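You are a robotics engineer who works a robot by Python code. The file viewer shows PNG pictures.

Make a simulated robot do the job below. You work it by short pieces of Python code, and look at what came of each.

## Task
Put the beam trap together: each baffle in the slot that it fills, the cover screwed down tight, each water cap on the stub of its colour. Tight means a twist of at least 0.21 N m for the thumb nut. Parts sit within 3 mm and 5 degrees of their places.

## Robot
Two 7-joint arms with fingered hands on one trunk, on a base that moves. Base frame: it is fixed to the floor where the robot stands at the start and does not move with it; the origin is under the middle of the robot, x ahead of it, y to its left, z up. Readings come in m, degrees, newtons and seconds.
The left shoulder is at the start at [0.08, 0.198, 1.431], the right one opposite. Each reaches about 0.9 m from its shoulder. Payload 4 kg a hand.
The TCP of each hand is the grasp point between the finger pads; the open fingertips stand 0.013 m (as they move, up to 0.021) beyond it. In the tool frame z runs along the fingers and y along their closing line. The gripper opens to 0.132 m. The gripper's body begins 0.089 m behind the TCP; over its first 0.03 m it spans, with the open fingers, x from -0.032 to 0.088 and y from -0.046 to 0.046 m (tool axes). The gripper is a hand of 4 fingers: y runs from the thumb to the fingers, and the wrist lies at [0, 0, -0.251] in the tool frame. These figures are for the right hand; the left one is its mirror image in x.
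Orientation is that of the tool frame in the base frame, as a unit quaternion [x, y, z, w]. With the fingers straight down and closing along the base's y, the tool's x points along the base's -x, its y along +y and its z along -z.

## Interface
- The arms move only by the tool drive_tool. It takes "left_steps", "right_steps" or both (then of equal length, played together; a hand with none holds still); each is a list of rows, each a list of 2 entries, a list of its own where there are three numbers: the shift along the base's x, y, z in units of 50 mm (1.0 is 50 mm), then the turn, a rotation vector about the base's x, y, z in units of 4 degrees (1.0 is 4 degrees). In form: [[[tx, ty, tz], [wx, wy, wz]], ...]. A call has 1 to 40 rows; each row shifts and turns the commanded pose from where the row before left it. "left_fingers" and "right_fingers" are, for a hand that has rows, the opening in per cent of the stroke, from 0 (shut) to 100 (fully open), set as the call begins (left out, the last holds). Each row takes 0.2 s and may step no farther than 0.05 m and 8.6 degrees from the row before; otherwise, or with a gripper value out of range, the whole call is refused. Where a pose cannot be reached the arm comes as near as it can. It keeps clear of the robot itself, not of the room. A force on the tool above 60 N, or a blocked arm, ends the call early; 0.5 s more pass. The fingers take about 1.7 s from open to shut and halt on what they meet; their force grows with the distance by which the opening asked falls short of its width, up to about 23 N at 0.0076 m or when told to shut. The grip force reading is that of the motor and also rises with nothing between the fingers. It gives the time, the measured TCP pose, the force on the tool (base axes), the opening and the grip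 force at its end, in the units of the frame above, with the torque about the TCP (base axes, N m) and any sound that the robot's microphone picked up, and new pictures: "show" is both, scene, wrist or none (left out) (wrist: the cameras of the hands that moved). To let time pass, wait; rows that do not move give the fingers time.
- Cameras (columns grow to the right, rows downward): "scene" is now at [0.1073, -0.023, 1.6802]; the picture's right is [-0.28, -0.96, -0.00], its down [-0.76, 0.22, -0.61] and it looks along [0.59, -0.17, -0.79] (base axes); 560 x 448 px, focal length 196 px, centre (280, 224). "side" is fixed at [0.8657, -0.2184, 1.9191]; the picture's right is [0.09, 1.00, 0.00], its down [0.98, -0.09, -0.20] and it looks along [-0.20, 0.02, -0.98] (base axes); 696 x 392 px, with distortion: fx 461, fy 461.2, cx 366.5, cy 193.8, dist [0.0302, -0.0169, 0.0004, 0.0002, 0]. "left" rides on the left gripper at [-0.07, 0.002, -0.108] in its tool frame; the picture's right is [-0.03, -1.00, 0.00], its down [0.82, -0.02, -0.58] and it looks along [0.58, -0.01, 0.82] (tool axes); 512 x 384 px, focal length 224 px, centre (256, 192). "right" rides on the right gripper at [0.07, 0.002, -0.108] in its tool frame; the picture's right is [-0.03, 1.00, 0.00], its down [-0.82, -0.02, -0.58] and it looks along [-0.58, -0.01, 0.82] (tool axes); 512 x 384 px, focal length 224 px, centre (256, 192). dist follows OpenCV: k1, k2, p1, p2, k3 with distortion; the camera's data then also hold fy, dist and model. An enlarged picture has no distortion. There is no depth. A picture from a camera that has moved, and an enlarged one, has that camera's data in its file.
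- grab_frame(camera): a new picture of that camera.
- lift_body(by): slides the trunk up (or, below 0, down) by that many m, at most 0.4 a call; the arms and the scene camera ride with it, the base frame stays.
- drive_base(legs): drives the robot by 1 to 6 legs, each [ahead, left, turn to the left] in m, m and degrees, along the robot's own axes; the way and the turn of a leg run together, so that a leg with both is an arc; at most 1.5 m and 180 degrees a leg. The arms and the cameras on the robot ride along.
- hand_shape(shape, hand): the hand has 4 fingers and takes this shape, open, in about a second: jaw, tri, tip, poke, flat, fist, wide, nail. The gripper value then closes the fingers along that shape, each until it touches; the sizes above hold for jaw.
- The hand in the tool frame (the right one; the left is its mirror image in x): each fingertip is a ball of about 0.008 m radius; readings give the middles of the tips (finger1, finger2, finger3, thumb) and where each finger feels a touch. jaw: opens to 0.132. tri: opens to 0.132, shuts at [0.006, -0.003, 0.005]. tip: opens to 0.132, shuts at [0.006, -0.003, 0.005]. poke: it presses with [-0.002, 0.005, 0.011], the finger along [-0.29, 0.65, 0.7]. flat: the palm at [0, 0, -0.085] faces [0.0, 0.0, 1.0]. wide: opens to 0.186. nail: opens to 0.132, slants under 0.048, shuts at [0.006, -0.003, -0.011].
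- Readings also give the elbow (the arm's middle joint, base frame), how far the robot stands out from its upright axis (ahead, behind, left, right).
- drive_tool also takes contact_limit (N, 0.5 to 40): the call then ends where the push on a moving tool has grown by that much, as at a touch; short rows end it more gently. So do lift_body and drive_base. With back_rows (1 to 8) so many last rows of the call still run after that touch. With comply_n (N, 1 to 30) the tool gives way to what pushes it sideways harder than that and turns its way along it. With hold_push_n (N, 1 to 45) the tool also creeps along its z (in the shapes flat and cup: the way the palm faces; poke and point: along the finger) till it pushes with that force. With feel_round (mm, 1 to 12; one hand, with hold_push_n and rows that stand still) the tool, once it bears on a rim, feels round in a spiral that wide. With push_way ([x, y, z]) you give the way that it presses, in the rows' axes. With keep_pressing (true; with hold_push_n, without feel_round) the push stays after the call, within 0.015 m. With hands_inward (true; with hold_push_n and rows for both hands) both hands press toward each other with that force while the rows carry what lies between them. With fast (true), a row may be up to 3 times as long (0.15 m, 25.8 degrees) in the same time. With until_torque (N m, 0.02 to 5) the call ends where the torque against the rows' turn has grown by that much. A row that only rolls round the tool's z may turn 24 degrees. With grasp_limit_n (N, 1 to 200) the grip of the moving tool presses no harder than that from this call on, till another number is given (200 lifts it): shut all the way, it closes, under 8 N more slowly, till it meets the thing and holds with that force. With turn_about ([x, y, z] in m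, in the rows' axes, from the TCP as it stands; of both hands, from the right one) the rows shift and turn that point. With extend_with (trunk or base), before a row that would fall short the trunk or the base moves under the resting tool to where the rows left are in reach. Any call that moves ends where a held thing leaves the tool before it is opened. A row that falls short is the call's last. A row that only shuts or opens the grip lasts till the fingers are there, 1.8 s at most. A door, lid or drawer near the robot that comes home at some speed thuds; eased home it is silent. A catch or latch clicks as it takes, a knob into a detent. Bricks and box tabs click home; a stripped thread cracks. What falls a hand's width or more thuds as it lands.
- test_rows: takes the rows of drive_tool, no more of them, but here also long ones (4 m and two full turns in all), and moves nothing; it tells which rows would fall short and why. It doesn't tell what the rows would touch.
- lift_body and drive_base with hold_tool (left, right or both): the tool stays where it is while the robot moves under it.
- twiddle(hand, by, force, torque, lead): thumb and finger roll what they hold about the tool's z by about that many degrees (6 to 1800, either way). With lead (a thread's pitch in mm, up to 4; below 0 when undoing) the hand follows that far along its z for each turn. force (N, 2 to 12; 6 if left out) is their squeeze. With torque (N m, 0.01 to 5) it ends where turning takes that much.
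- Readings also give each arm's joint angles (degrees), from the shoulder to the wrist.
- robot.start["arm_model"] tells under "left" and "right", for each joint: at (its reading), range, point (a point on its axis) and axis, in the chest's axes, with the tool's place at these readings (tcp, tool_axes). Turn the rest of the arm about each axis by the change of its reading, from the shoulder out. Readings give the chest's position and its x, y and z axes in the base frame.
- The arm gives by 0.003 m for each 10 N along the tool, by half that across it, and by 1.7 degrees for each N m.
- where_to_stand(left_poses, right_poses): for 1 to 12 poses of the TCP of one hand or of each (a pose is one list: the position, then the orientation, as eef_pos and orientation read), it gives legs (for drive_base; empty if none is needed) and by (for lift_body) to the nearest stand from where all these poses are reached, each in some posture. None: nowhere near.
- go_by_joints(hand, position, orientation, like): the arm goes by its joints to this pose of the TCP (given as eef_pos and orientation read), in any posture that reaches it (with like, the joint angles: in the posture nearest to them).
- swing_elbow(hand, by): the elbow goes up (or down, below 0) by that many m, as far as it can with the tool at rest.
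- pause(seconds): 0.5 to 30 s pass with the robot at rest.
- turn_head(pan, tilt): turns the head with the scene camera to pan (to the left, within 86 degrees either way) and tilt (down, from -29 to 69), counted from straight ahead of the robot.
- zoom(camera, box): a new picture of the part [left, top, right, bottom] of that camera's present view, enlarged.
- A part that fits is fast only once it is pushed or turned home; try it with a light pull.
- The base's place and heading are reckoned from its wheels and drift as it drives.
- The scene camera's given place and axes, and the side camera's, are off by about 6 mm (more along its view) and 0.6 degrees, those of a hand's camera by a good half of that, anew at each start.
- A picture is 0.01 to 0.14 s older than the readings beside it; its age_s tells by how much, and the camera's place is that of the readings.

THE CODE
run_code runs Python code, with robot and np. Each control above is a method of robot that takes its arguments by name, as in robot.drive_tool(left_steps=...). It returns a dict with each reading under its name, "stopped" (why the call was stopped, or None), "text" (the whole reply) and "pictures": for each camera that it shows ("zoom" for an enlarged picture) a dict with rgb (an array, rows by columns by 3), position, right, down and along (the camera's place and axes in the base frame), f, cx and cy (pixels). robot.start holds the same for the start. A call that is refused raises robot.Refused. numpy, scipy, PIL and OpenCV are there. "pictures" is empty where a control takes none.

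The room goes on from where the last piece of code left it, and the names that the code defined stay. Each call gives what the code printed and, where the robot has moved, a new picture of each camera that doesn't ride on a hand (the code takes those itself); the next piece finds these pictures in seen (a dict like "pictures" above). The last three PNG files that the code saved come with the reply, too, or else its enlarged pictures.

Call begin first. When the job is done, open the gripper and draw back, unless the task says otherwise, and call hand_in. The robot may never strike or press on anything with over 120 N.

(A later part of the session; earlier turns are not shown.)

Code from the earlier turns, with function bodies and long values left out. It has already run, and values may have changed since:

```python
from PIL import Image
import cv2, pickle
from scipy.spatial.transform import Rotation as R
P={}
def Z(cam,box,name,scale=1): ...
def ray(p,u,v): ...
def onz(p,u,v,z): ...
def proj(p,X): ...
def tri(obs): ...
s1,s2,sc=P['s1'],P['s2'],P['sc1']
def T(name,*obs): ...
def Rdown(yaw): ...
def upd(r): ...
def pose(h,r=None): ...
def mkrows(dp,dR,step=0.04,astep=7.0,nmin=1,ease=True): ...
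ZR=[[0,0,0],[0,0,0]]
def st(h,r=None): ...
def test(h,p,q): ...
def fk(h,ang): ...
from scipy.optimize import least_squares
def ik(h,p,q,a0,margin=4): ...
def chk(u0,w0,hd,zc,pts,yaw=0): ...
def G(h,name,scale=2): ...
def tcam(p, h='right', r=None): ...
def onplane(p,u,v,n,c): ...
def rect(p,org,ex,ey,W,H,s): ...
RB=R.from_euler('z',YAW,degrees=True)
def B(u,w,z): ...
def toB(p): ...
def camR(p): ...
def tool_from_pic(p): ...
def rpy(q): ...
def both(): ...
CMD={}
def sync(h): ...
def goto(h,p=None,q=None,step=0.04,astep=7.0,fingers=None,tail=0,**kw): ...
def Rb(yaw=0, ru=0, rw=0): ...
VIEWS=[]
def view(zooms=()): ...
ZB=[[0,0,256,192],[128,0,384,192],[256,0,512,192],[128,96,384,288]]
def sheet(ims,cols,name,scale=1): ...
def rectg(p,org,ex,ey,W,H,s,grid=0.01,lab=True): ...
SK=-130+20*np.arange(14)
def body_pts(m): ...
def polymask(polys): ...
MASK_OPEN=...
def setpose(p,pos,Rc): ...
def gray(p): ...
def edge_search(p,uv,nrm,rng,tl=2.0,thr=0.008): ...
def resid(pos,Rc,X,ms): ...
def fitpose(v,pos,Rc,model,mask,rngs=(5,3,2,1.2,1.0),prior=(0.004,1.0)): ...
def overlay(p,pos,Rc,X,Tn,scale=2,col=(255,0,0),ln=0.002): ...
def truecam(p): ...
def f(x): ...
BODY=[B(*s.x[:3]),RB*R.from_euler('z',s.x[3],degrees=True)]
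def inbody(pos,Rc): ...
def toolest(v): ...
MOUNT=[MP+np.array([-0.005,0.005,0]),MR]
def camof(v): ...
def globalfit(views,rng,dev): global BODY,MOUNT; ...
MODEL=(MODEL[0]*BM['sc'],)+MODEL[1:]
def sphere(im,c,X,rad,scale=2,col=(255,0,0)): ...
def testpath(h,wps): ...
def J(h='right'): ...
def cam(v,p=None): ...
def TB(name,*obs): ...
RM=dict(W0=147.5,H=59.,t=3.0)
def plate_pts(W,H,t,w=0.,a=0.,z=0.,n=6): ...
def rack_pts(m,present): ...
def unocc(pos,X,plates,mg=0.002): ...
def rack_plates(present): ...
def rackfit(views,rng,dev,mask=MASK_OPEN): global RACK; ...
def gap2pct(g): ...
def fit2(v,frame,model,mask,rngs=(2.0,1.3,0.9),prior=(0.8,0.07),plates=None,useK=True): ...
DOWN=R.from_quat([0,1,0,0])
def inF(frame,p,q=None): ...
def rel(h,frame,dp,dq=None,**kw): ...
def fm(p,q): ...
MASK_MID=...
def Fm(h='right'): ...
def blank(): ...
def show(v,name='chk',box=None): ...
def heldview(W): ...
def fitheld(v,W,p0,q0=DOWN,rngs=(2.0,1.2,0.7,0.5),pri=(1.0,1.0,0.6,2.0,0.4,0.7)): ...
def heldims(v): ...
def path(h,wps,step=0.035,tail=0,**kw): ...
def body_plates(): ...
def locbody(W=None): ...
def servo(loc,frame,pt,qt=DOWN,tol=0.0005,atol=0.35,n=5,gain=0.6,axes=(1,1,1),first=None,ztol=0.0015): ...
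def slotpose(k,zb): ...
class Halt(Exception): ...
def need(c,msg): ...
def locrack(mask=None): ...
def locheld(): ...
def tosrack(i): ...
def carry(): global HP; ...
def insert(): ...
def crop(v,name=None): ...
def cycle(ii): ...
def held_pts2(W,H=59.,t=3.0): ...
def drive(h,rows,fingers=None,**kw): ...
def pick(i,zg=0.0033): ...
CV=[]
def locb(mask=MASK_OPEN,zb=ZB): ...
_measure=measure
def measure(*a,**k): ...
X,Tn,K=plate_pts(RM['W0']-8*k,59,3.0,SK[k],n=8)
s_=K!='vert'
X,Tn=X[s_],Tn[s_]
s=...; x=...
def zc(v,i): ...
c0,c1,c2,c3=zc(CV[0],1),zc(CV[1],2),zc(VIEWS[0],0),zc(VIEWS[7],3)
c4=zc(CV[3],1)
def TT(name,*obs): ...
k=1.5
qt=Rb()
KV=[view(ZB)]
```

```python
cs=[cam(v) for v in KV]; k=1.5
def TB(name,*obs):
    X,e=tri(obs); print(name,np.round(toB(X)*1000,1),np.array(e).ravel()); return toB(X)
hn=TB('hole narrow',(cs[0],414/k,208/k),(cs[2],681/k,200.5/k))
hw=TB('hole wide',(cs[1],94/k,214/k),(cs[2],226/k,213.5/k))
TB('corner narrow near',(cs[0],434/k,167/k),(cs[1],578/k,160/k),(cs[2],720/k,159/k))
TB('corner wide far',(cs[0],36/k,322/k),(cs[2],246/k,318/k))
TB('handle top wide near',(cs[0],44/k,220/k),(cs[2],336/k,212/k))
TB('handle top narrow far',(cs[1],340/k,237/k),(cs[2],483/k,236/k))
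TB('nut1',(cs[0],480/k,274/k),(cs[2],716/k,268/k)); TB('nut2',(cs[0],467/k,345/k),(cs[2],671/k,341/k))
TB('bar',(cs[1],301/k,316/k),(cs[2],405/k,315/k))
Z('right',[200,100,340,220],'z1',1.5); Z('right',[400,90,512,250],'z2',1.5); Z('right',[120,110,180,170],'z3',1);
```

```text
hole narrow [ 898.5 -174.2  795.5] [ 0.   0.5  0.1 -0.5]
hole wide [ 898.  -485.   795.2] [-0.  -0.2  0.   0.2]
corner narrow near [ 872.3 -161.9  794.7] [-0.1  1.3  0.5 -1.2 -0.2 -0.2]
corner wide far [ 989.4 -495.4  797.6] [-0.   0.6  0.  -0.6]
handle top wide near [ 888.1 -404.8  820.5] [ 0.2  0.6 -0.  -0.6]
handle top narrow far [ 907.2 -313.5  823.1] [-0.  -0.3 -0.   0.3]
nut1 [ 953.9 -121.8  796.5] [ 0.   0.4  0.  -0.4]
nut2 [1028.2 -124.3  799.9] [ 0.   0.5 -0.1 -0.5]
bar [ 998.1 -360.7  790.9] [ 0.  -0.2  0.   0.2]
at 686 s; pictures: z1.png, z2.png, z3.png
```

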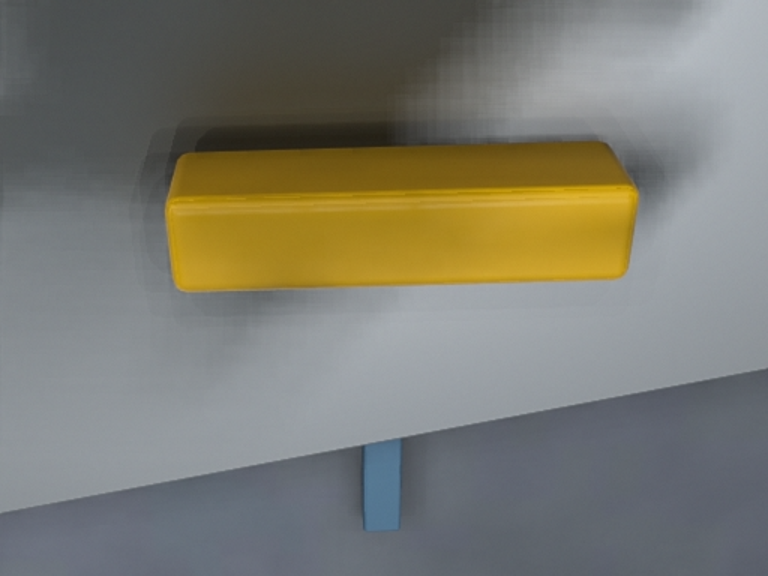

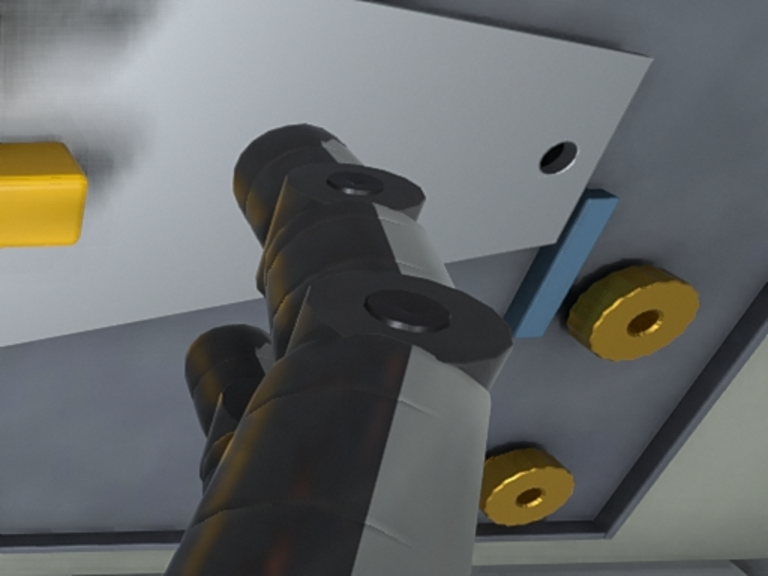

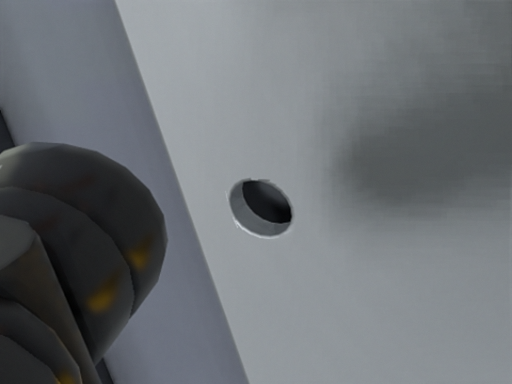

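```python
def circ(c,r,n=12):
    t=np.arange(n)*2*np.pi/n
    return np.array(c)+r*np.stack([np.cos(t),np.sin(t),0*t],1),np.stack([-np.sin(t),np.cos(t),0*t],1)
CM=dict(out=60.,L=166.,rh=5.0)
def cover_pts(m):
    X=[];Tn=[]
    def seg(p,q,n):
        p=np.array(p,float);q=np.array(q,float)
        for t in np.linspace(0.03,0.97,n): X.append(p+(q-p)*t);Tn.append((q-p)/np.linalg.norm(q-p))
    L=m['L']
    for sg in (-1,1): seg([sg*(m['out']+.2*L),-L,0],[sg*(m['out']-.2*L),L,0],40)
    for s in (-L,L): seg([-(m['out']-.2*s),s,0],[m['out']-.2*s,s,0],24 if s<0 else 10)
    for s in (-154,154):
        a,b=circ([0,s,0],m['rh']); X+=list(a);Tn+=list(b)
    return np.array(X)/1000,np.array(Tn),np.array(['e']*len(X))
def framefit(views,frame,ptsf,m,keys,rng,dev,mask,tilt=True):
    X,Tn,K=ptsf(m); TE=[toolest(v) for v in views]; nk=len(keys)
    def cams(x):
        Bd=[frame[0]+x[:3]*1e-3,R.from_rotvec(x[3:6],degrees=True)*frame[1]]; out=[]
        for (a,b),dd in zip(TE,x[6+nk:].reshape(-1,6)):
            b=R.from_rotvec(dd[3:],degrees=True)*b; a=a+dd[:3]*1e-3
            out.append((Bd[1].inv().apply(a+b.apply(MOUNT[0])-Bd[0]),Bd[1].inv()*b*MOUNT[1]))
        return Bd,out
    x0=np.r_[np.zeros(6),[m[k] for k in keys],dev.ravel()]
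    MS=[measure(v,*c,X,Tn,None,rng,mask,usez=rng<2.5) for v,c in zip(views,cams(x0)[1])]
    def f(x):
        Xm=ptsf(dict(m,**dict(zip(keys,x[6:6+nk]))))[0]
        e=np.concatenate([resid(*c,Xm,ms) for c,ms in zip(cams(x)[1],MS) if len(ms[0])]); fs=rng*0.2
        e=np.sign(e)*np.sqrt(np.log1p((e/fs)**2))*fs/0.5; d=x[6+nk:].reshape(-1,6)
        return np.r_[e,(d[:,:3]/0.45).ravel(),(d[:,3:]/0.06).ravel(),x[3:5]*(0.1 if tilt else 1000)]
    s=least_squares(f,x0,max_nfev=12); x=s.x; fr,cs=cams(x); m.update(zip(keys,map(float,x[6:6+nk])))
    for v,c in zip(views,cs): v['fit']=c
    print(rng,round(s.cost),len(s.fun),np.round(toB(fr[0])*1000,1),np.round((RB.inv()*fr[1]).as_rotvec(degrees=True),2),m)
    return fr,x[6+nk:].reshape(-1,6)
COVER=[B(0.8982,-0.3296,0.7965),RB*R.from_euler('z',-0.1,degrees=True)]; dev=np.zeros((3,6))
for rng in (3,2,1.2,0.9): COVER,dev=framefit(KV,COVER,cover_pts,CM,['out','L','rh'] if rng<2.5 else [],rng,dev,MASK_OPEN)
CMODEL=cover_pts(CM)
c=setpose(P['z1'],*KV[2]['fit'])
for z in (0.024,0.026,0.028): print([np.round(onz(c,u/1.5,v/1.5,z)*1000,1) for u,v in [(166,200),(638,187),(176,292),(626,279)]])
print('base',[np.round(onz(c,u/1.5,v/1.5,0)*1000,1) for u,v in [(180,153),(606,141)]])
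QC=R.from_euler('z',-90,degrees=True)*DOWN
print(testpath('right',[inF(COVER,[0,-0.030,0.08],QC),inF(COVER,[0,-0.030,0.02],QC)]))
goto('right',*inF(COVER,[0,-0.030,0.06],QC),fingers=gap2pct(36),tail=3); J()
def loccover():
    v=view(ZB); p,q=fit2(v,COVER,CMODEL,MASK_MID,useK=False,prior=(0.8,0.07)); print('cover',np.round(p*1000,1),np.round((q*QC.inv()).as_rotvec(degrees=True),2),v['q']); return p,q,v
p,q,v=loccover(); show(v)
```

```text
3 55 320 [ 897.7 -328.7  797.3] [-0.18  0.08 -0.36] {'out': 60.0, 'L': 166.0, 'rh': 5.0}
2 11 319 [ 897.7 -328.9  797.3] [-0.11 -0.16 -0.33] {'out': 59.867965912752574, 'L': 165.9588667282466, 'rh': 4.471113851356503}
1.2 10 319 [ 897.7 -328.9  797.3] [-0.11 -0.16 -0.33] {'out': 59.85979413933383, 'L': 165.95528215356475, 'rh': 4.455410279586402}
0.9 9 318 [ 897.7 -328.9  797.3] [-0.12 -0.14 -0.33] {'out': 59.851012776670494, 'L': 165.9551308872089, 'rh': 4.4452996899510335}
[array([ -8.6, -74.9,  24. ]), array([-8.5, 14.6, 24. ]), array([ 10.9, -75. ,  24. ]), array([10.8, 15. , 24. ])]
[array([ -9.5, -74.6,  26. ]), array([-9.4, 14. , 26. ]), array([  9.9, -74.7,  26. ]), array([ 9.8, 14.4, 26. ])]
[array([-10.3, -74.3,  28. ]), array([-10.2,  13.3,  28. ]), array([  8.8, -74.4,  28. ]), array([ 8.7, 13.8, 28. ])]
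base [array([ -8.9, -74.5,   0. ]), array([-8.8, 13.9,  0. ])]
every row is in reach
right 
[ 0.898  -0.3587  0.8566] [64.8, 25.7, 33.9, 27.2, 32.9, -104.2, -2.2] 1.3676
cover [  0.8 -30.9  59.1] [ 0.02 -0.33  0.19] (43, 0.09, array([0.2, 0.1, 0. ]))
at 690 s; pictures: scene, side, chk.png
```

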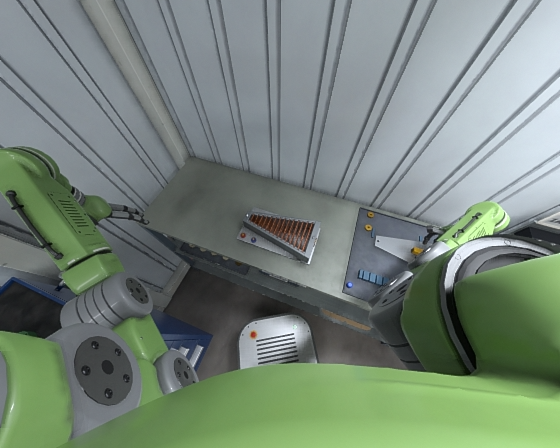

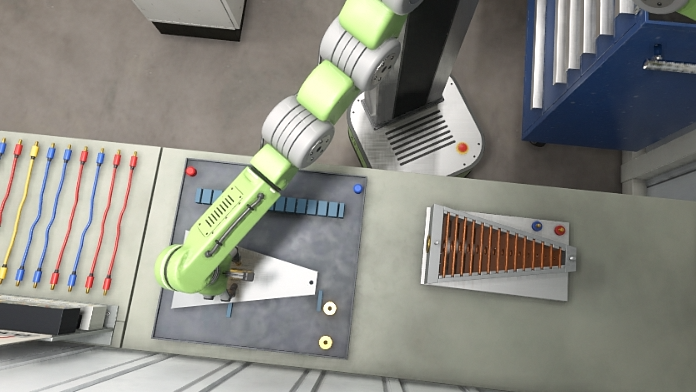

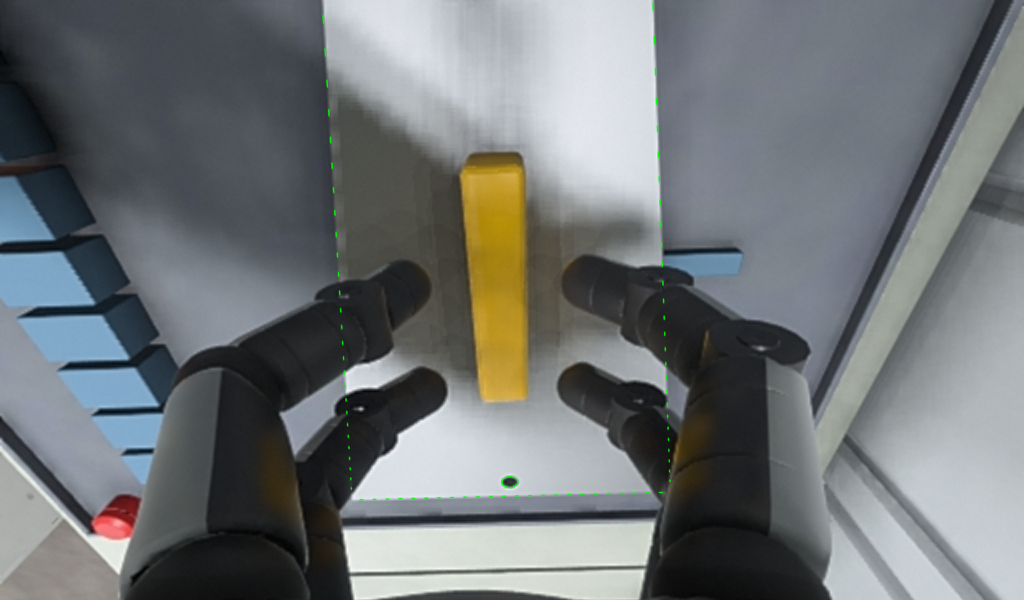

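```python
r=rel('right',COVER,np.array([0,-0.030,0.026])-p,step=0.008,tail=3,contact_limit=6); p,q,v=loccover()
p,q,v=servo(loccover,COVER,[0,-0.0303,0.0205],QC,tol=0.0007,n=3,first=(p,q,v),ztol=0.001); print(Fm())
drive('right',[ZR],fingers=0); r=drive('right',[ZR]*4); st('right'); print(Fm(),r.get('right_touch'))
GPc,GQc,v=loccover()
r=rel('right',COVER,[0,0,0.006],step=0.002,tail=5); print(Fm(),r['right_moment'])
r=rel('right',COVER,[0,0,0.03],step=0.006,tail=5); print(Fm(),r['right_moment'],r.get('right_touch'),r['right_finger_gap'])
MASK_COV=polymask([[(115,610),(200,345),(340,275),(430,252),(470,290),(475,400),(400,450),(365,610)],[(630,610),(610,450),(530,400),(530,290),(570,250),(680,262),(790,325),(840,610)],[(0,590),(1024,590),(1024,768),(0,768)]])
def fitin(v,model,mask,p0,q0,rngs=(3,2,1.2,0.8),pri=(1,1,0.5,1,1,1)):
    X,Tn,K=model; x=np.zeros(6)
    def cm(x):
        p=p0+x[:3]*1e-3; q=R.from_rotvec(x[3:],degrees=True)*q0; return p+q.apply(MOUNT[0]),q*MOUNT[1],p,q
    for rng in rngs:
        ms=measure(v,*cm(x)[:2],X,Tn,None,rng,mask); fs=max(rng*0.25,0.15)
        def f(x):
            e=resid(*cm(x)[:2],X,ms); return np.r_[np.sign(e)*np.sqrt(np.log1p((e/fs)**2))*fs/0.2,x/pri]
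        x=least_squares(f,x).x
    pos,Rc,p,q=cm(x); v['hfit']=(pos,Rc); v['hmodel']=(X,Tn)
    print('in hand',np.round(p*1000,1),np.round((q*QC.inv()).as_rotvec(degrees=True),2),len(ms[0]),round(float(np.median(np.abs(resid(pos,Rc,X,ms)))),2))
    return p,q
ZC=ZB+[[200,220,310,300]]
v=view(ZC); HC=fitin(v,CMODEL,MASK_COV,GPc,GQc)
Image.fromarray(overlay(v['p'],*v['hfit'],*v['hmodel'],col=(0,255,0),ln=0.001)[:620]).save('chk.png')
```

```text
cover [ -0.8 -29.1  27.1] [ 0.09 -0.31  0.23] (41, 0.08, array([0.3, 1. , 0.9]))
cover [ -0.4 -29.5  21.5] [ 0.07 -0.26  0.22] (41, 0.07, array([-0.7,  1.1, -0. ]))
cover [ -0.2 -30.2  20.4] [ 0.08 -0.28  0.22] (41, 0.08, array([ 0.2,  1. , -0. ]))
[-0.1   0.14  0.1 ]
right t 696.9 p [ 0.8108 -0.5258  0.8167] rpy [   0.34   -0.13 -101.28] F [0.1, 0.1, -3.0] M [0.05, -0.01, 0.0] gap 0.0135 gf 22.7 stop None
[-0.24  0.17 -2.34] [[0.0204, 0.0113, 0.0052], [-0.0179, 0.01, 0.0051], [-0.0185, -0.0103, 0.005], [0.0186, -0.0088, 0.004]]
cover [ -0.8 -30.3  19.6] [ 0.08 -0.23  0.28] (33, 0.25, array([-0.3,  0.4, -0.1]))
[-0.08  0.26 -5.49] [0.0, -0.02, 0.04]
[ 0.23  0.12 -5.21] [0.03, -0.01, -0.01] [[0.0196, 0.0109, 0.0051], [-0.0184, 0.0101, 0.0046], [-0.0189, -0.0101, 0.005], [0.019, -0.0087, 0.0051]] 0.0134
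in hand [ -0.5 -30.2  20. ] [ 0.27 -0.52  1.13] 42 0.07
at 702 s; pictures: scene, side, chk.png
```

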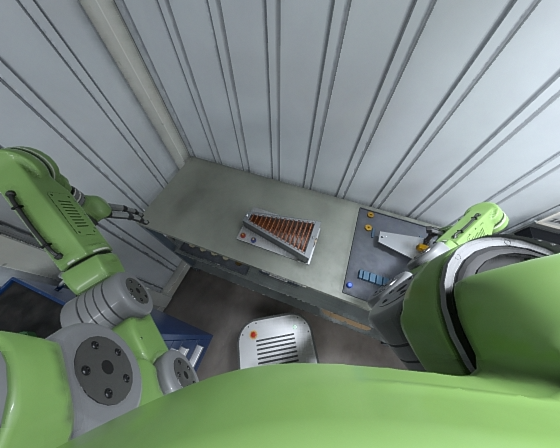

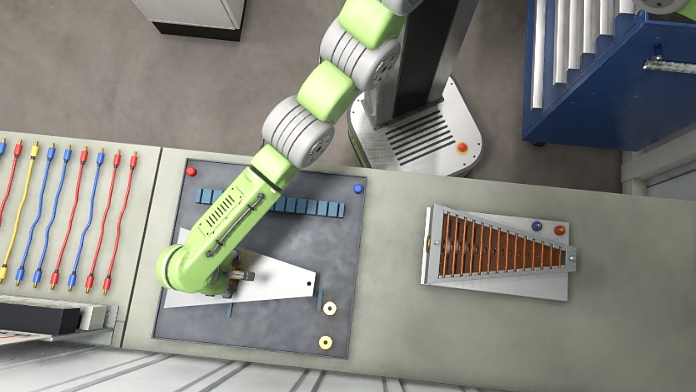

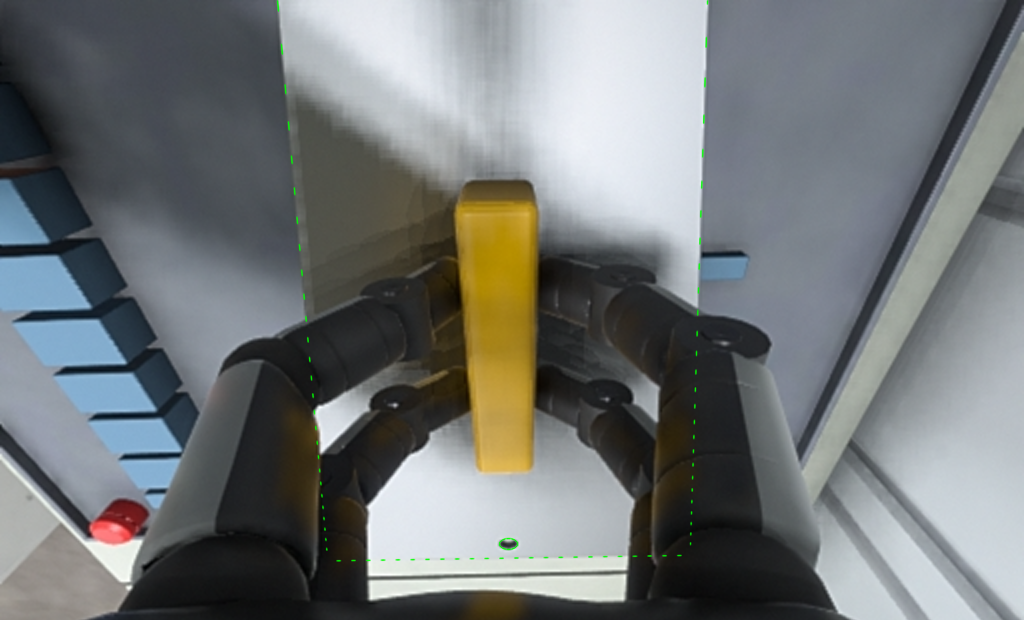

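```python
def coverpose(z): return inF(BODY,HC[0]+[0,0,z],HC[1])   # z: height of the cover's top over the rim
pb=toB(CMD['right'][0]); qs=coverpose(0)[1]; ps=toB(coverpose(0)[0])
wps=[(B(0.885,-0.33,0.925),qs),(B(0.86,-0.12,0.93),qs),(B(0.85,0.06,0.93),qs),(B(ps[0],ps[1],0.93),qs)]
print(testpath('right',wps))
r=path('right',wps,step=0.025); J(); need(not r['stopped'],'x')
goto('right',*coverpose(0.034),step=0.008,tail=4); st('right')
v=view(ZC); HC=fitin(v,CMODEL,MASK_COV,*HC)
a,b=toolest(v); pt,qt=BODY[1].inv().apply(a-BODY[0]),BODY[1].inv()*b
qc=qt*HC[1].inv(); pc=pt-qc.apply(HC[0]); print('cover in body',pc*1000,qc.as_rotvec(degrees=True))
im=overlay(v['p'],pt+qt.apply(MOUNT[0]),qt*MOUNT[1],*MODEL[:2],col=(255,0,0),ln=0.001)[:620]; Image.fromarray(im).save('chk.png')
Z('side',[410,190,600,310],'z1',2);
```

```text
every row is in reach
right 
[0.7813 0.2297 0.9312] [-10.7, -16.5, 80.6, 36.0, 42.7, -123.6, 83.2] 1.3669
right t 711.6 p [0.8121 0.0726 0.9045] rpy [   0.48    0.05 -100.87] F [0.3, 0.1, -5.1] M [0.01, -0.04, 0.0] gap 0.0128 gf 22.8 stop None
in hand [ -0.6 -30.5  20.1] [ 0.52 -0.56  1.21] 42 0.06
cover in body [ 1.121  -0.6976 31.982 ] [-0.4629  0.0202 -0.2069]
at 712 s; pictures: scene, side, chk.png, z1.png
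```

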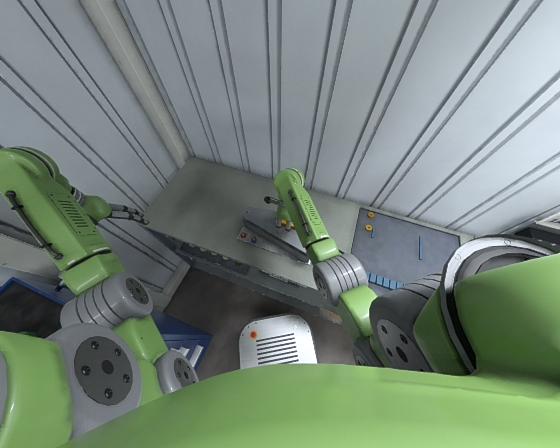

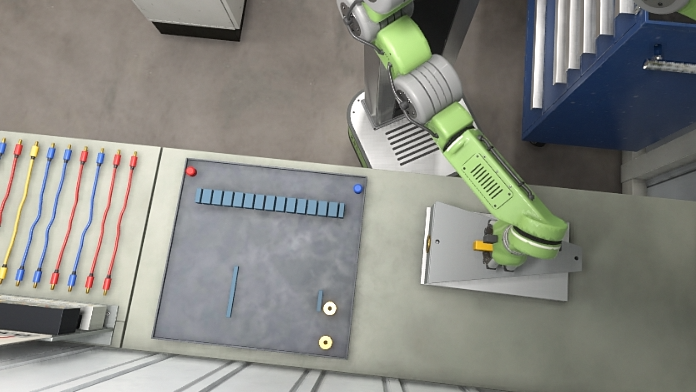

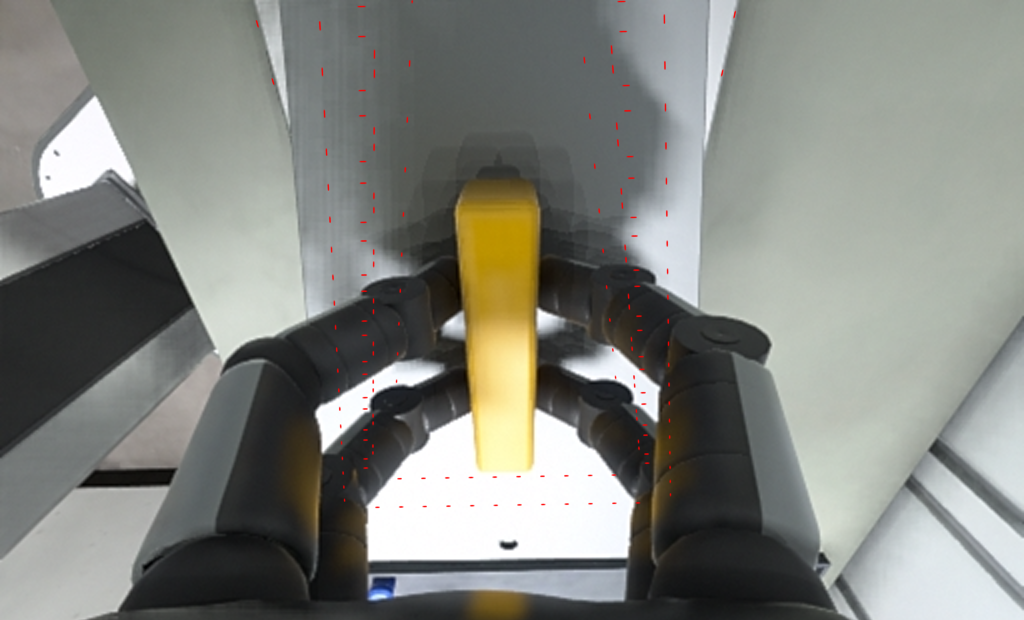

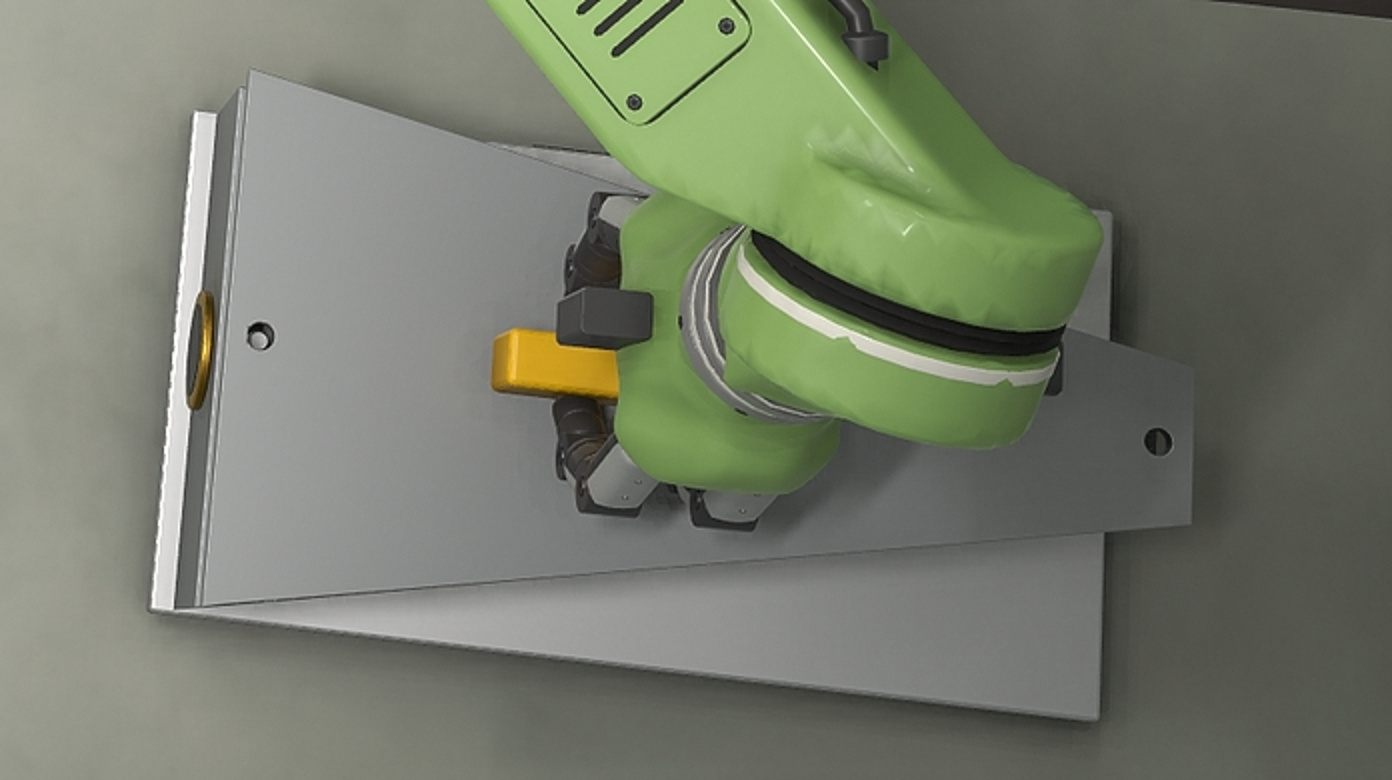

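```python
def meas1(p,pos,Rc,X,Tn,rng):
    gray(p); c=setpose(p,pos,Rc); uv=proj(c,X); H,W_=p['rgb'].shape[:2]; mg=rng+3
    idx=np.where((uv[:,0]>mg)&(uv[:,0]<W_-mg)&(uv[:,1]>mg)&(uv[:,1]<H-mg))[0]
    t=proj(c,X[idx]+Tn[idx]*1e-3)-uv[idx]; t/=np.linalg.norm(t,axis=1)[:,None]; n=np.stack([-t[:,1],t[:,0]],1)
    off,g=edge_search(c,uv[idx],n,rng,tl=1.5)
    return [idx[g],((uv[idx]+off[:,None]*n-[p['cx'],p['cy']])/p['f'])[g],n[g]]
pos0,R0=inbody(s1['position'],camR(s1))
obs=[(s1,[0,-.154,.019],(479/2,370/2)),(s2,[0,.154,.019],(960/2,414/2)),(s1,[.093,-.1655,0],(403/2,686/2)),(s1,[-.093,-.1655,0],(457/2,66/2)),(s2,[-.094,.174,-.06],(920/2,138/2)),(s2,[.094,.174,-.06],(906/2,746/2)),(s2,[.0268,.1655,0],(973/2,512/2))]
def cs_(x): return pos0+x[:3]*1e-3,R.from_rotvec(x[3:],degrees=True)*R0
s=least_squares(lambda x:np.r_[np.concatenate([proj(setpose(p,*cs_(x)),X)-uv for p,X,uv in obs]),x[:3]/12,x[3:]/0.8],np.zeros(6)); x=s.x; print(x,np.round(s.fun,1))
X,Tn,K=MODEL; sel=np.isin(K,['out','end','plate','tooth','ch','endi']); X,Tn=X[sel],Tn[sel]
for rng in (2.5,1.5):
    MS=[meas1(p,*cs_(x),X,Tn,rng) for p in (s1,s2)]
    s=least_squares(lambda x:np.r_[np.concatenate([resid(*cs_(x),X,m)*8 for m in MS]),x[:3]/12,x[3:]/0.8],x,loss='soft_l1',f_scale=0.5); x=s.x; print(x,np.median(np.abs(s.fun)))
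SIDE=cs_(x)
def sidez(Xb,half=25):
    base=dict(f=461.,cx=366.5,cy=193.8); uv=proj(setpose(base,*SIDE),Xb); d=(uv-[366.5,193.8])/461; uv=np.array([366.5,193.8])+461*d*(1+0.03*d@d)
    b=[uv[0]-58,uv[1]-33,uv[0]+58,uv[1]+33]
    p=robot.zoom(camera='side',box=[int(round(t)) for t in b])['pictures']['zoom']; return setpose(p,*SIDE)
def patch(c,Xb,sz=0.03,n=360,circles=()):
    im=rect(c,Xb,[0,1,0],[1,0,0],n,n,sz/n).copy()
    for r_ in circles: cv2.circle(im,(int((n/2-.5)*16),int((n/2-.5)*16)),int(r_/sz*n*16),(0,255,0),1,cv2.LINE_AA,4)
    return im
def holes(z):
    ims=[];o=[]
    for s_ in (-.154,.154):
        c=sidez([0,s_,z]); gray(c); d=np.zeros(2)
        for rng in (5,3,2):
            X,Tn=circ([0,s_,z],0.0046,24); m=meas1(c,*SIDE,X+np.r_[d,0]*1e-3,Tn,rng)
            d=least_squares(lambda d:resid(*SIDE,X+np.r_[d,0]*1e-3,m)*12,d,loss='soft_l1',f_scale=0.5).x
        o.append(d); im=patch(c,[0,s_,z],circles=(0.0047,)); cv2.circle(im,(int(180+d[1]*12),int(180+d[0]*12)),2,(255,0,0),-1); ims.append(im)
    print('holes (a,s) mm',np.round(o,2)); return np.array(o),ims
o,ims=holes(0.032)
sheet([patch(setpose(s1,*SIDE),[0,-.154,.019],circles=(.004,)),patch(setpose(s2,*SIDE),[0,.154,.019],circles=(.004,))]+ims,4,'chk')
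```

```text
[ 7.5682  3.6451  0.7934 -0.0784  0.2419 -0.3484] [ 0.  -0.4  0.4 -0.6  0.4  1.2  0.  -0.6  0.8  0.1  0.  -0.2 -1.6  0.6  0.6  0.3  0.1 -0.1  0.3 -0.4]
[ 7.6388  4.2807 -1.0726 -0.0926  0.2469 -0.3199] 0.2133427261028877
[ 7.1918  4.6913 -0.9065 -0.1129  0.2188 -0.3063] 0.21271043360471664
holes (a,s) mm [[-0.19 -1.07]
 [ 1.18 -1.15]]
at 712 s; pictures: chk.png
```

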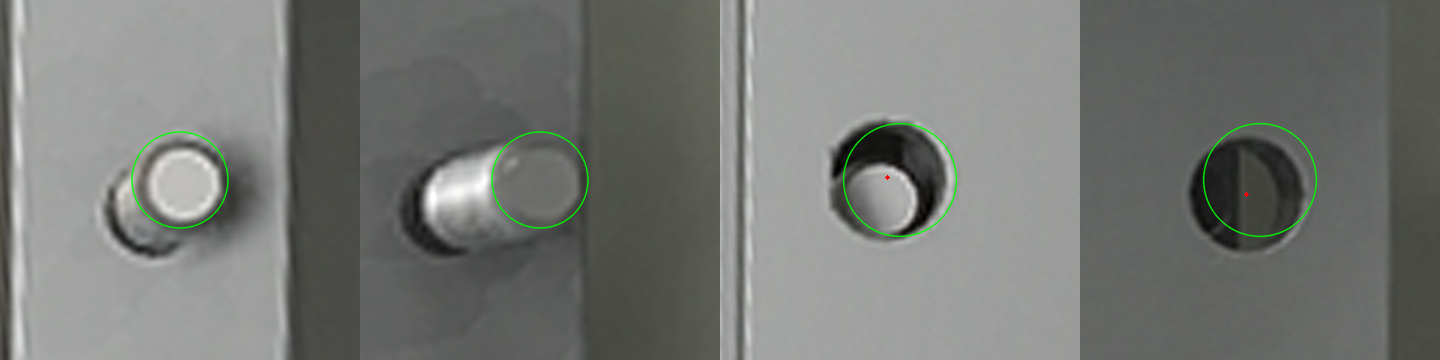

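```python
STUDOFF=np.array([[0.35,0.3],[0.3,0.1]])
def coverstate():
    v=view([]); a,b=toolest(v); pt,qt=BODY[1].inv().apply(a-BODY[0]),BODY[1].inv()*b
    qc=qt*HC[1].inv(); pc=pt-qc.apply(HC[0]); o,ims=holes(pc[2]); o=o-STUDOFF
    yaw=-np.degrees((o[1,0]-o[0,0])/308); print('  by readings',np.round(pc*1000,1),np.round(qc.as_rotvec(degrees=True),2),'| by side cam',np.round(o.mean(0),2),'yaw',round(yaw,2),'F',Fm())
    return pc,qc,o,yaw,ims
rel('right',BODY,[-0.0002,0.0007,-0.003],R.from_rotvec([0.25,0,0.12],degrees=True),tail=4)
pc,qc,o,yaw,ims=coverstate()
for it in range(4):
    e=o.mean(0)
    if np.abs(e).max()<0.5 and abs(yaw)<0.17: break
    rel('right',BODY,[-0.55*e[0]/1000,-0.55*e[1]/1000,0.5*(0.028-pc[2])],R.from_rotvec([0,0,-0.4*yaw],degrees=True) if abs(yaw)>=0.17 else None,tail=4)
    pc,qc,o,yaw,ims=coverstate()
sheet(ims,2,'chk')
```

```text
holes (a,s) mm [[-0.22 -0.61]
 [ 1.24 -0.91]]
  by readings [ 0.7 -1.4 29.4] [-0.49  0.06 -0.18] | by side cam [ 0.18 -0.96] yaw -0.28 F [-0.13 -0.17 -5.58]
holes (a,s) mm [[ 1.08 -0.02]
 [-0.33 -0.01]]
  by readings [ 0.3 -0.5 29. ] [-0.34 -0.46  0.33] | by side cam [ 0.05 -0.21] yaw 0.25 F [-0.1   0.01 -5.66]
holes (a,s) mm [[ 1.09 -0.03]
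 [-0.34 -0.02]]
  by readings [ 0.3 -0.5 29. ] [-0.34 -0.46  0.33] | by side cam [ 0.05 -0.23] yaw 0.26 F [-0.09  0.09 -5.67]
holes (a,s) mm [[ 1.07 -0.02]
 [-0.35 -0.02]]
  by readings [ 0.3 -0.5 29. ] [-0.34 -0.46  0.33] | by side cam [ 0.04 -0.22] yaw 0.26 F [-0.04 -0.28 -5.61]
holes (a,s) mm [[-0.38  0.78]
 [ 0.98  0.72]]
  by readings [ 0.   0.3 27.6] [-0.34 -0.32 -0.14] | by side cam [-0.02  0.55] yaw -0.26 F [ 0.17 -0.14 -5.76]
at 717 s; pictures: scene, side, chk.png
```

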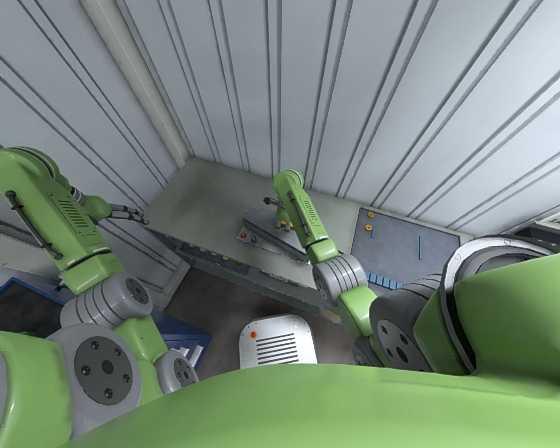

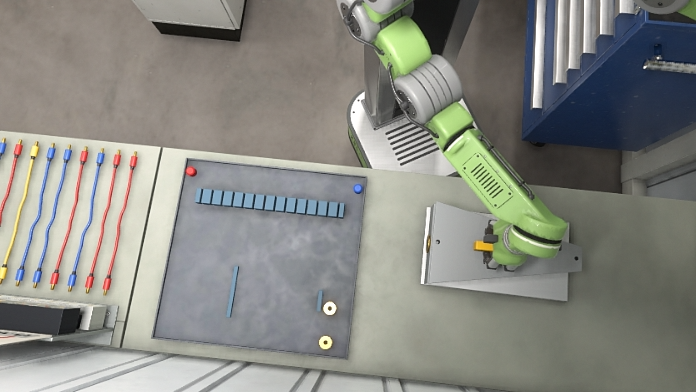

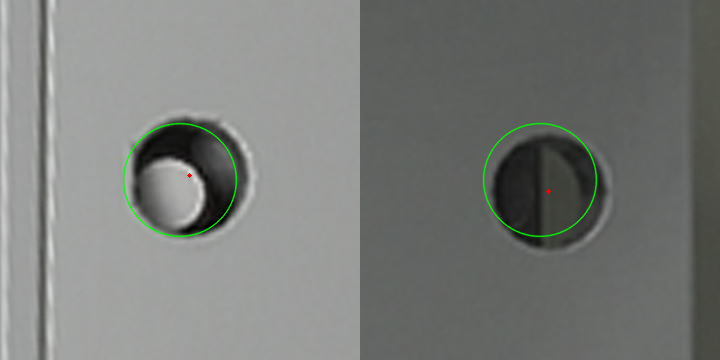

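```python
r=rel('right',BODY,[0,-0.0002,-0.010],step=0.001,tail=3,contact_limit=5); pc,qc,o,yaw,ims=coverstate(); print(r['right_moment'])
if not r['stopped']:
    r=rel('right',BODY,[0,0,0.0075-pc[2]],step=0.0015,tail=3,contact_limit=5); pc,qc,o,yaw,ims=coverstate(); print(r['right_moment'])
Z('side',[410,190,600,310],'z1',1.5);
```

```text
holes (a,s) mm [[-0.69 -0.53]
 [-0.74 -0.46]]
  by readings [-0.8 -0.4 18.7] [-0.01 -0.06 -0.23] | by side cam [-1.04 -0.7 ] yaw 0.0 F [ 0.93 -0.28 -5.48]
[0.01, 0.03, -0.01]
holes (a,s) mm [[-0.33 -0.16]
 [-0.77  1.04]]
  by readings [0.1 1.  7.1] [-0.05 -0.03 -0.29] | by side cam [-0.88  0.24] yaw 0.07 F [-0.01  0.15 -5.42]
[0.0, 0.0, -0.01]
at 723 s; pictures: scene, side, z1.png
```

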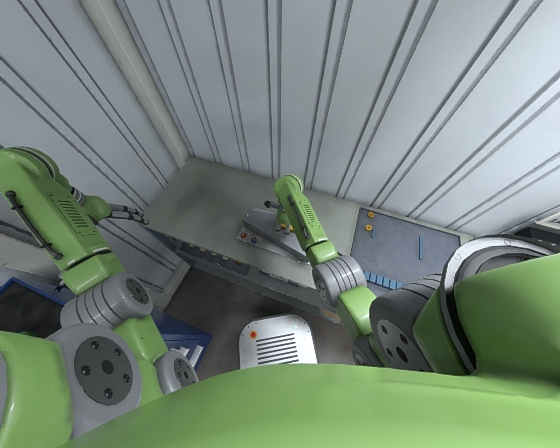

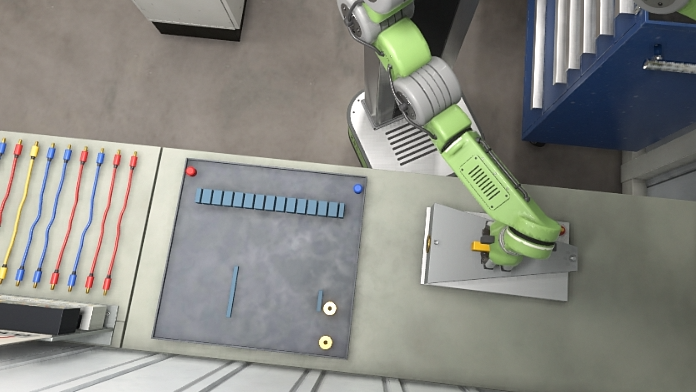

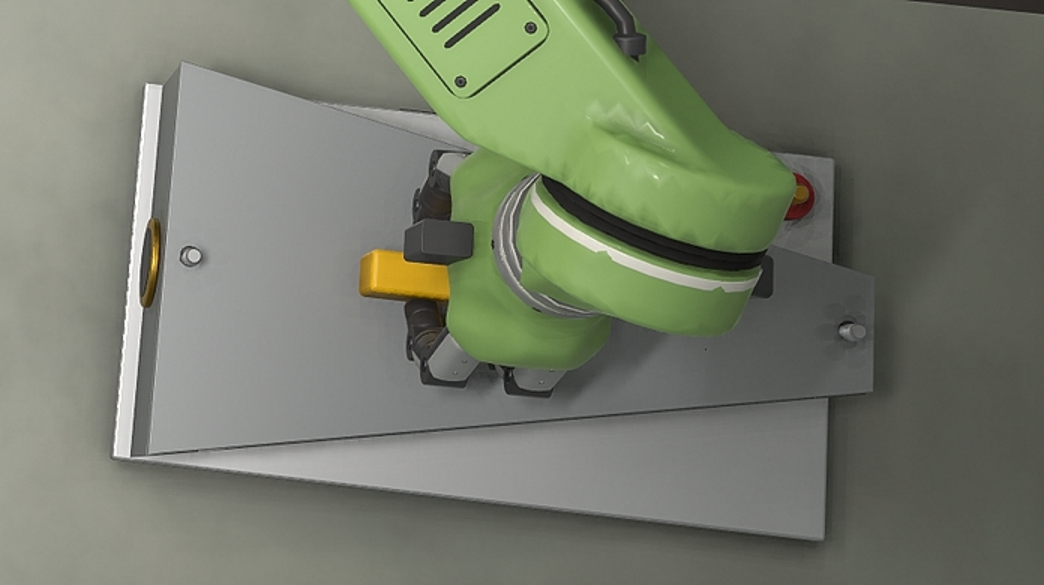

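```python
for it in range(6):
    r=rel('right',BODY,[0,0,-0.001],tail=4); F=Fm(); print(F,pose('right')[0][2])
    if F[2]>-1.0: break
pc,qc,o,yaw,ims=coverstate()
drive('right',[ZR]*3,fingers=gap2pct(36)); print(Fm())
rel('right',BODY,[0,0,0.06],step=0.012,tail=3)
r=upd(robot.hand_shape(shape='tip',hand='right')); st('right'); print(r['right_fingertips'])
r=drive('right',[ZR]*3,fingers=gap2pct(32)); st('right'); print(r['right_fingertips']); a=robot.grab_frame(camera='right')['pictures']['right']['rgb']
r=upd(robot.hand_shape(shape='tri',hand='right')); r=drive('right',[ZR]*3,fingers=gap2pct(32)); st('right'); print(r['right_fingertips']); b=robot.grab_frame(camera='right')['pictures']['right']['rgb']
r=upd(robot.hand_shape(shape='nail',hand='right')); r=drive('right',[ZR]*3,fingers=gap2pct(32)); st('right'); print(r['right_fingertips']); c=robot.grab_frame(camera='right')['pictures']['right']['rgb']
sheet([a[:330],b[:330],c[:330]],3,'chk')
```

```text
[-0.02 -0.02 -5.72] 0.8779
[-0.3  -0.04 -5.16] 0.8774
[ 0.75  0.44 -3.21] 0.8769
[-0.62  0.13 -1.95] 0.8762
[-0.14 -1.15  1.73] 0.8771
holes (a,s) mm [[-0.25  0.17]
 [ 0.27  1.08]]
  by readings [0.6 0.7 4.8] [-0.05 -0.14 -0.22] | by side cam [-0.32  0.42] yaw -0.11 F [-0.14 -1.15  1.73]
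[ 0.16 -0.01 -1.3 ]
OFF by 0.0093
right t 734.0 p [0.8092 0.0745 0.933 ] rpy [   0.69    0.47 -100.87] F [-0.1, -0.1, -0.4] M [0.0, -0.01, -0.01] gap 0.1236 gf 0.1 stop None
[[0.0177, 0.0724, 0.0054], [-0.0174, 0.0727, 0.0046], [-0.0182, -0.0731, 0.0056], [0.0172, -0.0727, 0.0059]]
right t 736.5 p [0.8092 0.0745 0.933 ] rpy [   0.69    0.47 -100.87] F [-0.2, -0.1, -0.2] M [0.0, -0.01, 0.0] gap 0.0317 gf 0.0 stop None
[[0.0181, 0.0241, 0.005], [-0.0178, 0.0244, 0.0046], [-0.0183, -0.0225, 0.0062], [0.018, -0.0237, 0.0047]]
right t 740.0 p [0.8092 0.0745 0.933 ] rpy [   0.69    0.47 -100.87] F [-0.4, -0.4, 0.1] M [0.01, -0.02, 0.0] gap 0.0326 gf 0.1 stop None
[[0.0173, 0.0245, 0.0043], [-0.017, 0.0241, 0.0043], [-0.0181, -0.0242, 0.0056], [0.0176, -0.0232, 0.0057]]
right t 743.5 p [0.8092 0.0745 0.933 ] rpy [   0.69    0.47 -100.87] F [0.3, -0.2, 0.3] M [0.0, 0.0, 0.0] gap 0.032 gf 0.1 stop None
[[0.0185, 0.0242, -0.0103], [-0.019, 0.0237, -0.011], [-0.0176, -0.0252, -0.0108], [0.0175, -0.0244, -0.0117]]
at 744 s; pictures: scene, side, chk.png
```

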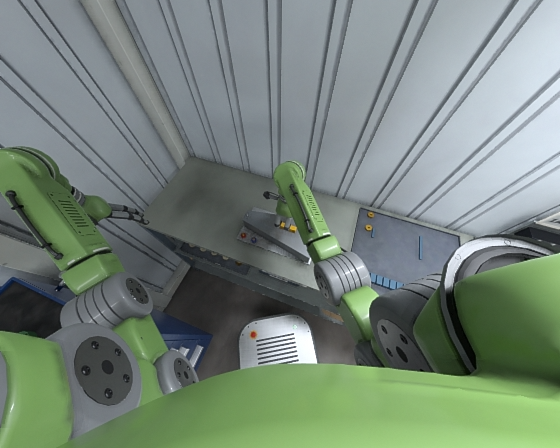

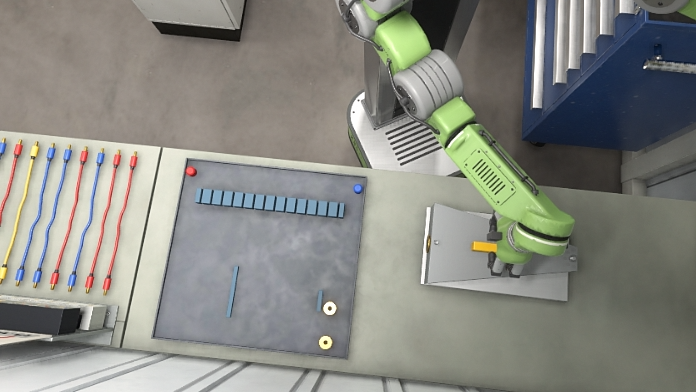

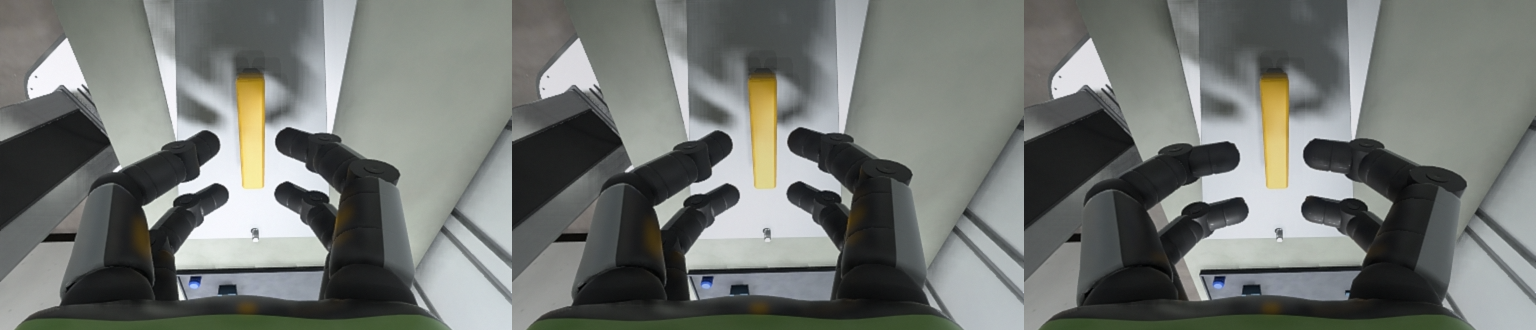

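```python
J(); sync('right')
print('wall', [np.round(toB(onz(cam(KV[0]),u/1.5,v/1.5,0.7815)),3) for u,v in [(300,380),(400,378),(450,378),(700,372)]])
r=upd(robot.hand_shape(shape='tip',hand='right')); sync('right')
qt=Rb()
r=path('right',[(B(0.84,0.10,0.935),Rb(-45)),(B(0.88,-0.04,0.92),qt),(B(0.93,-0.08,0.88),qt)],tail=3); J()
NV=[view(ZB)]
r=goto('right',B(0.93,-0.16,0.88),qt,tail=3); J(); NV.append(view(ZB))
r=goto('right',B(0.95,-0.122,0.86),qt,tail=3); J(); NV.append(view(ZB))
sheet([v['z'][3]['rgb'] for v in NV[:2]]+[NV[2]['z'][3]['rgb'],NV[2]['p']['rgb']],2,'sheet',1.5)
```

```text
[0.7793 0.2303 0.933 ] [-10.9, -17.2, 82.1, 35.2, 42.6, -123.1, 83.0] 1.3668
wall [array([ 1.092, -0.29 ,  0.782]), array([ 1.093, -0.184,  0.782]), array([ 1.095, -0.131,  0.782]), array([1.095, 0.13 , 0.782])]
[ 0.9314 -0.079   0.8803] [33.3, 4.5, 48.9, 44.0, 41.0, -120.1, -52.6] 1.3665
[ 0.9308 -0.1579  0.8803] [42.7, 7.6, 46.4, 43.0, 40.7, -119.5, -62.4] 1.3665
[ 0.9493 -0.1233  0.8585] [38.2, 12.4, 40.9, 39.6, 37.3, -113.3, -61.3] 1.3665
at 754 s; pictures: scene, side, sheet.png
```

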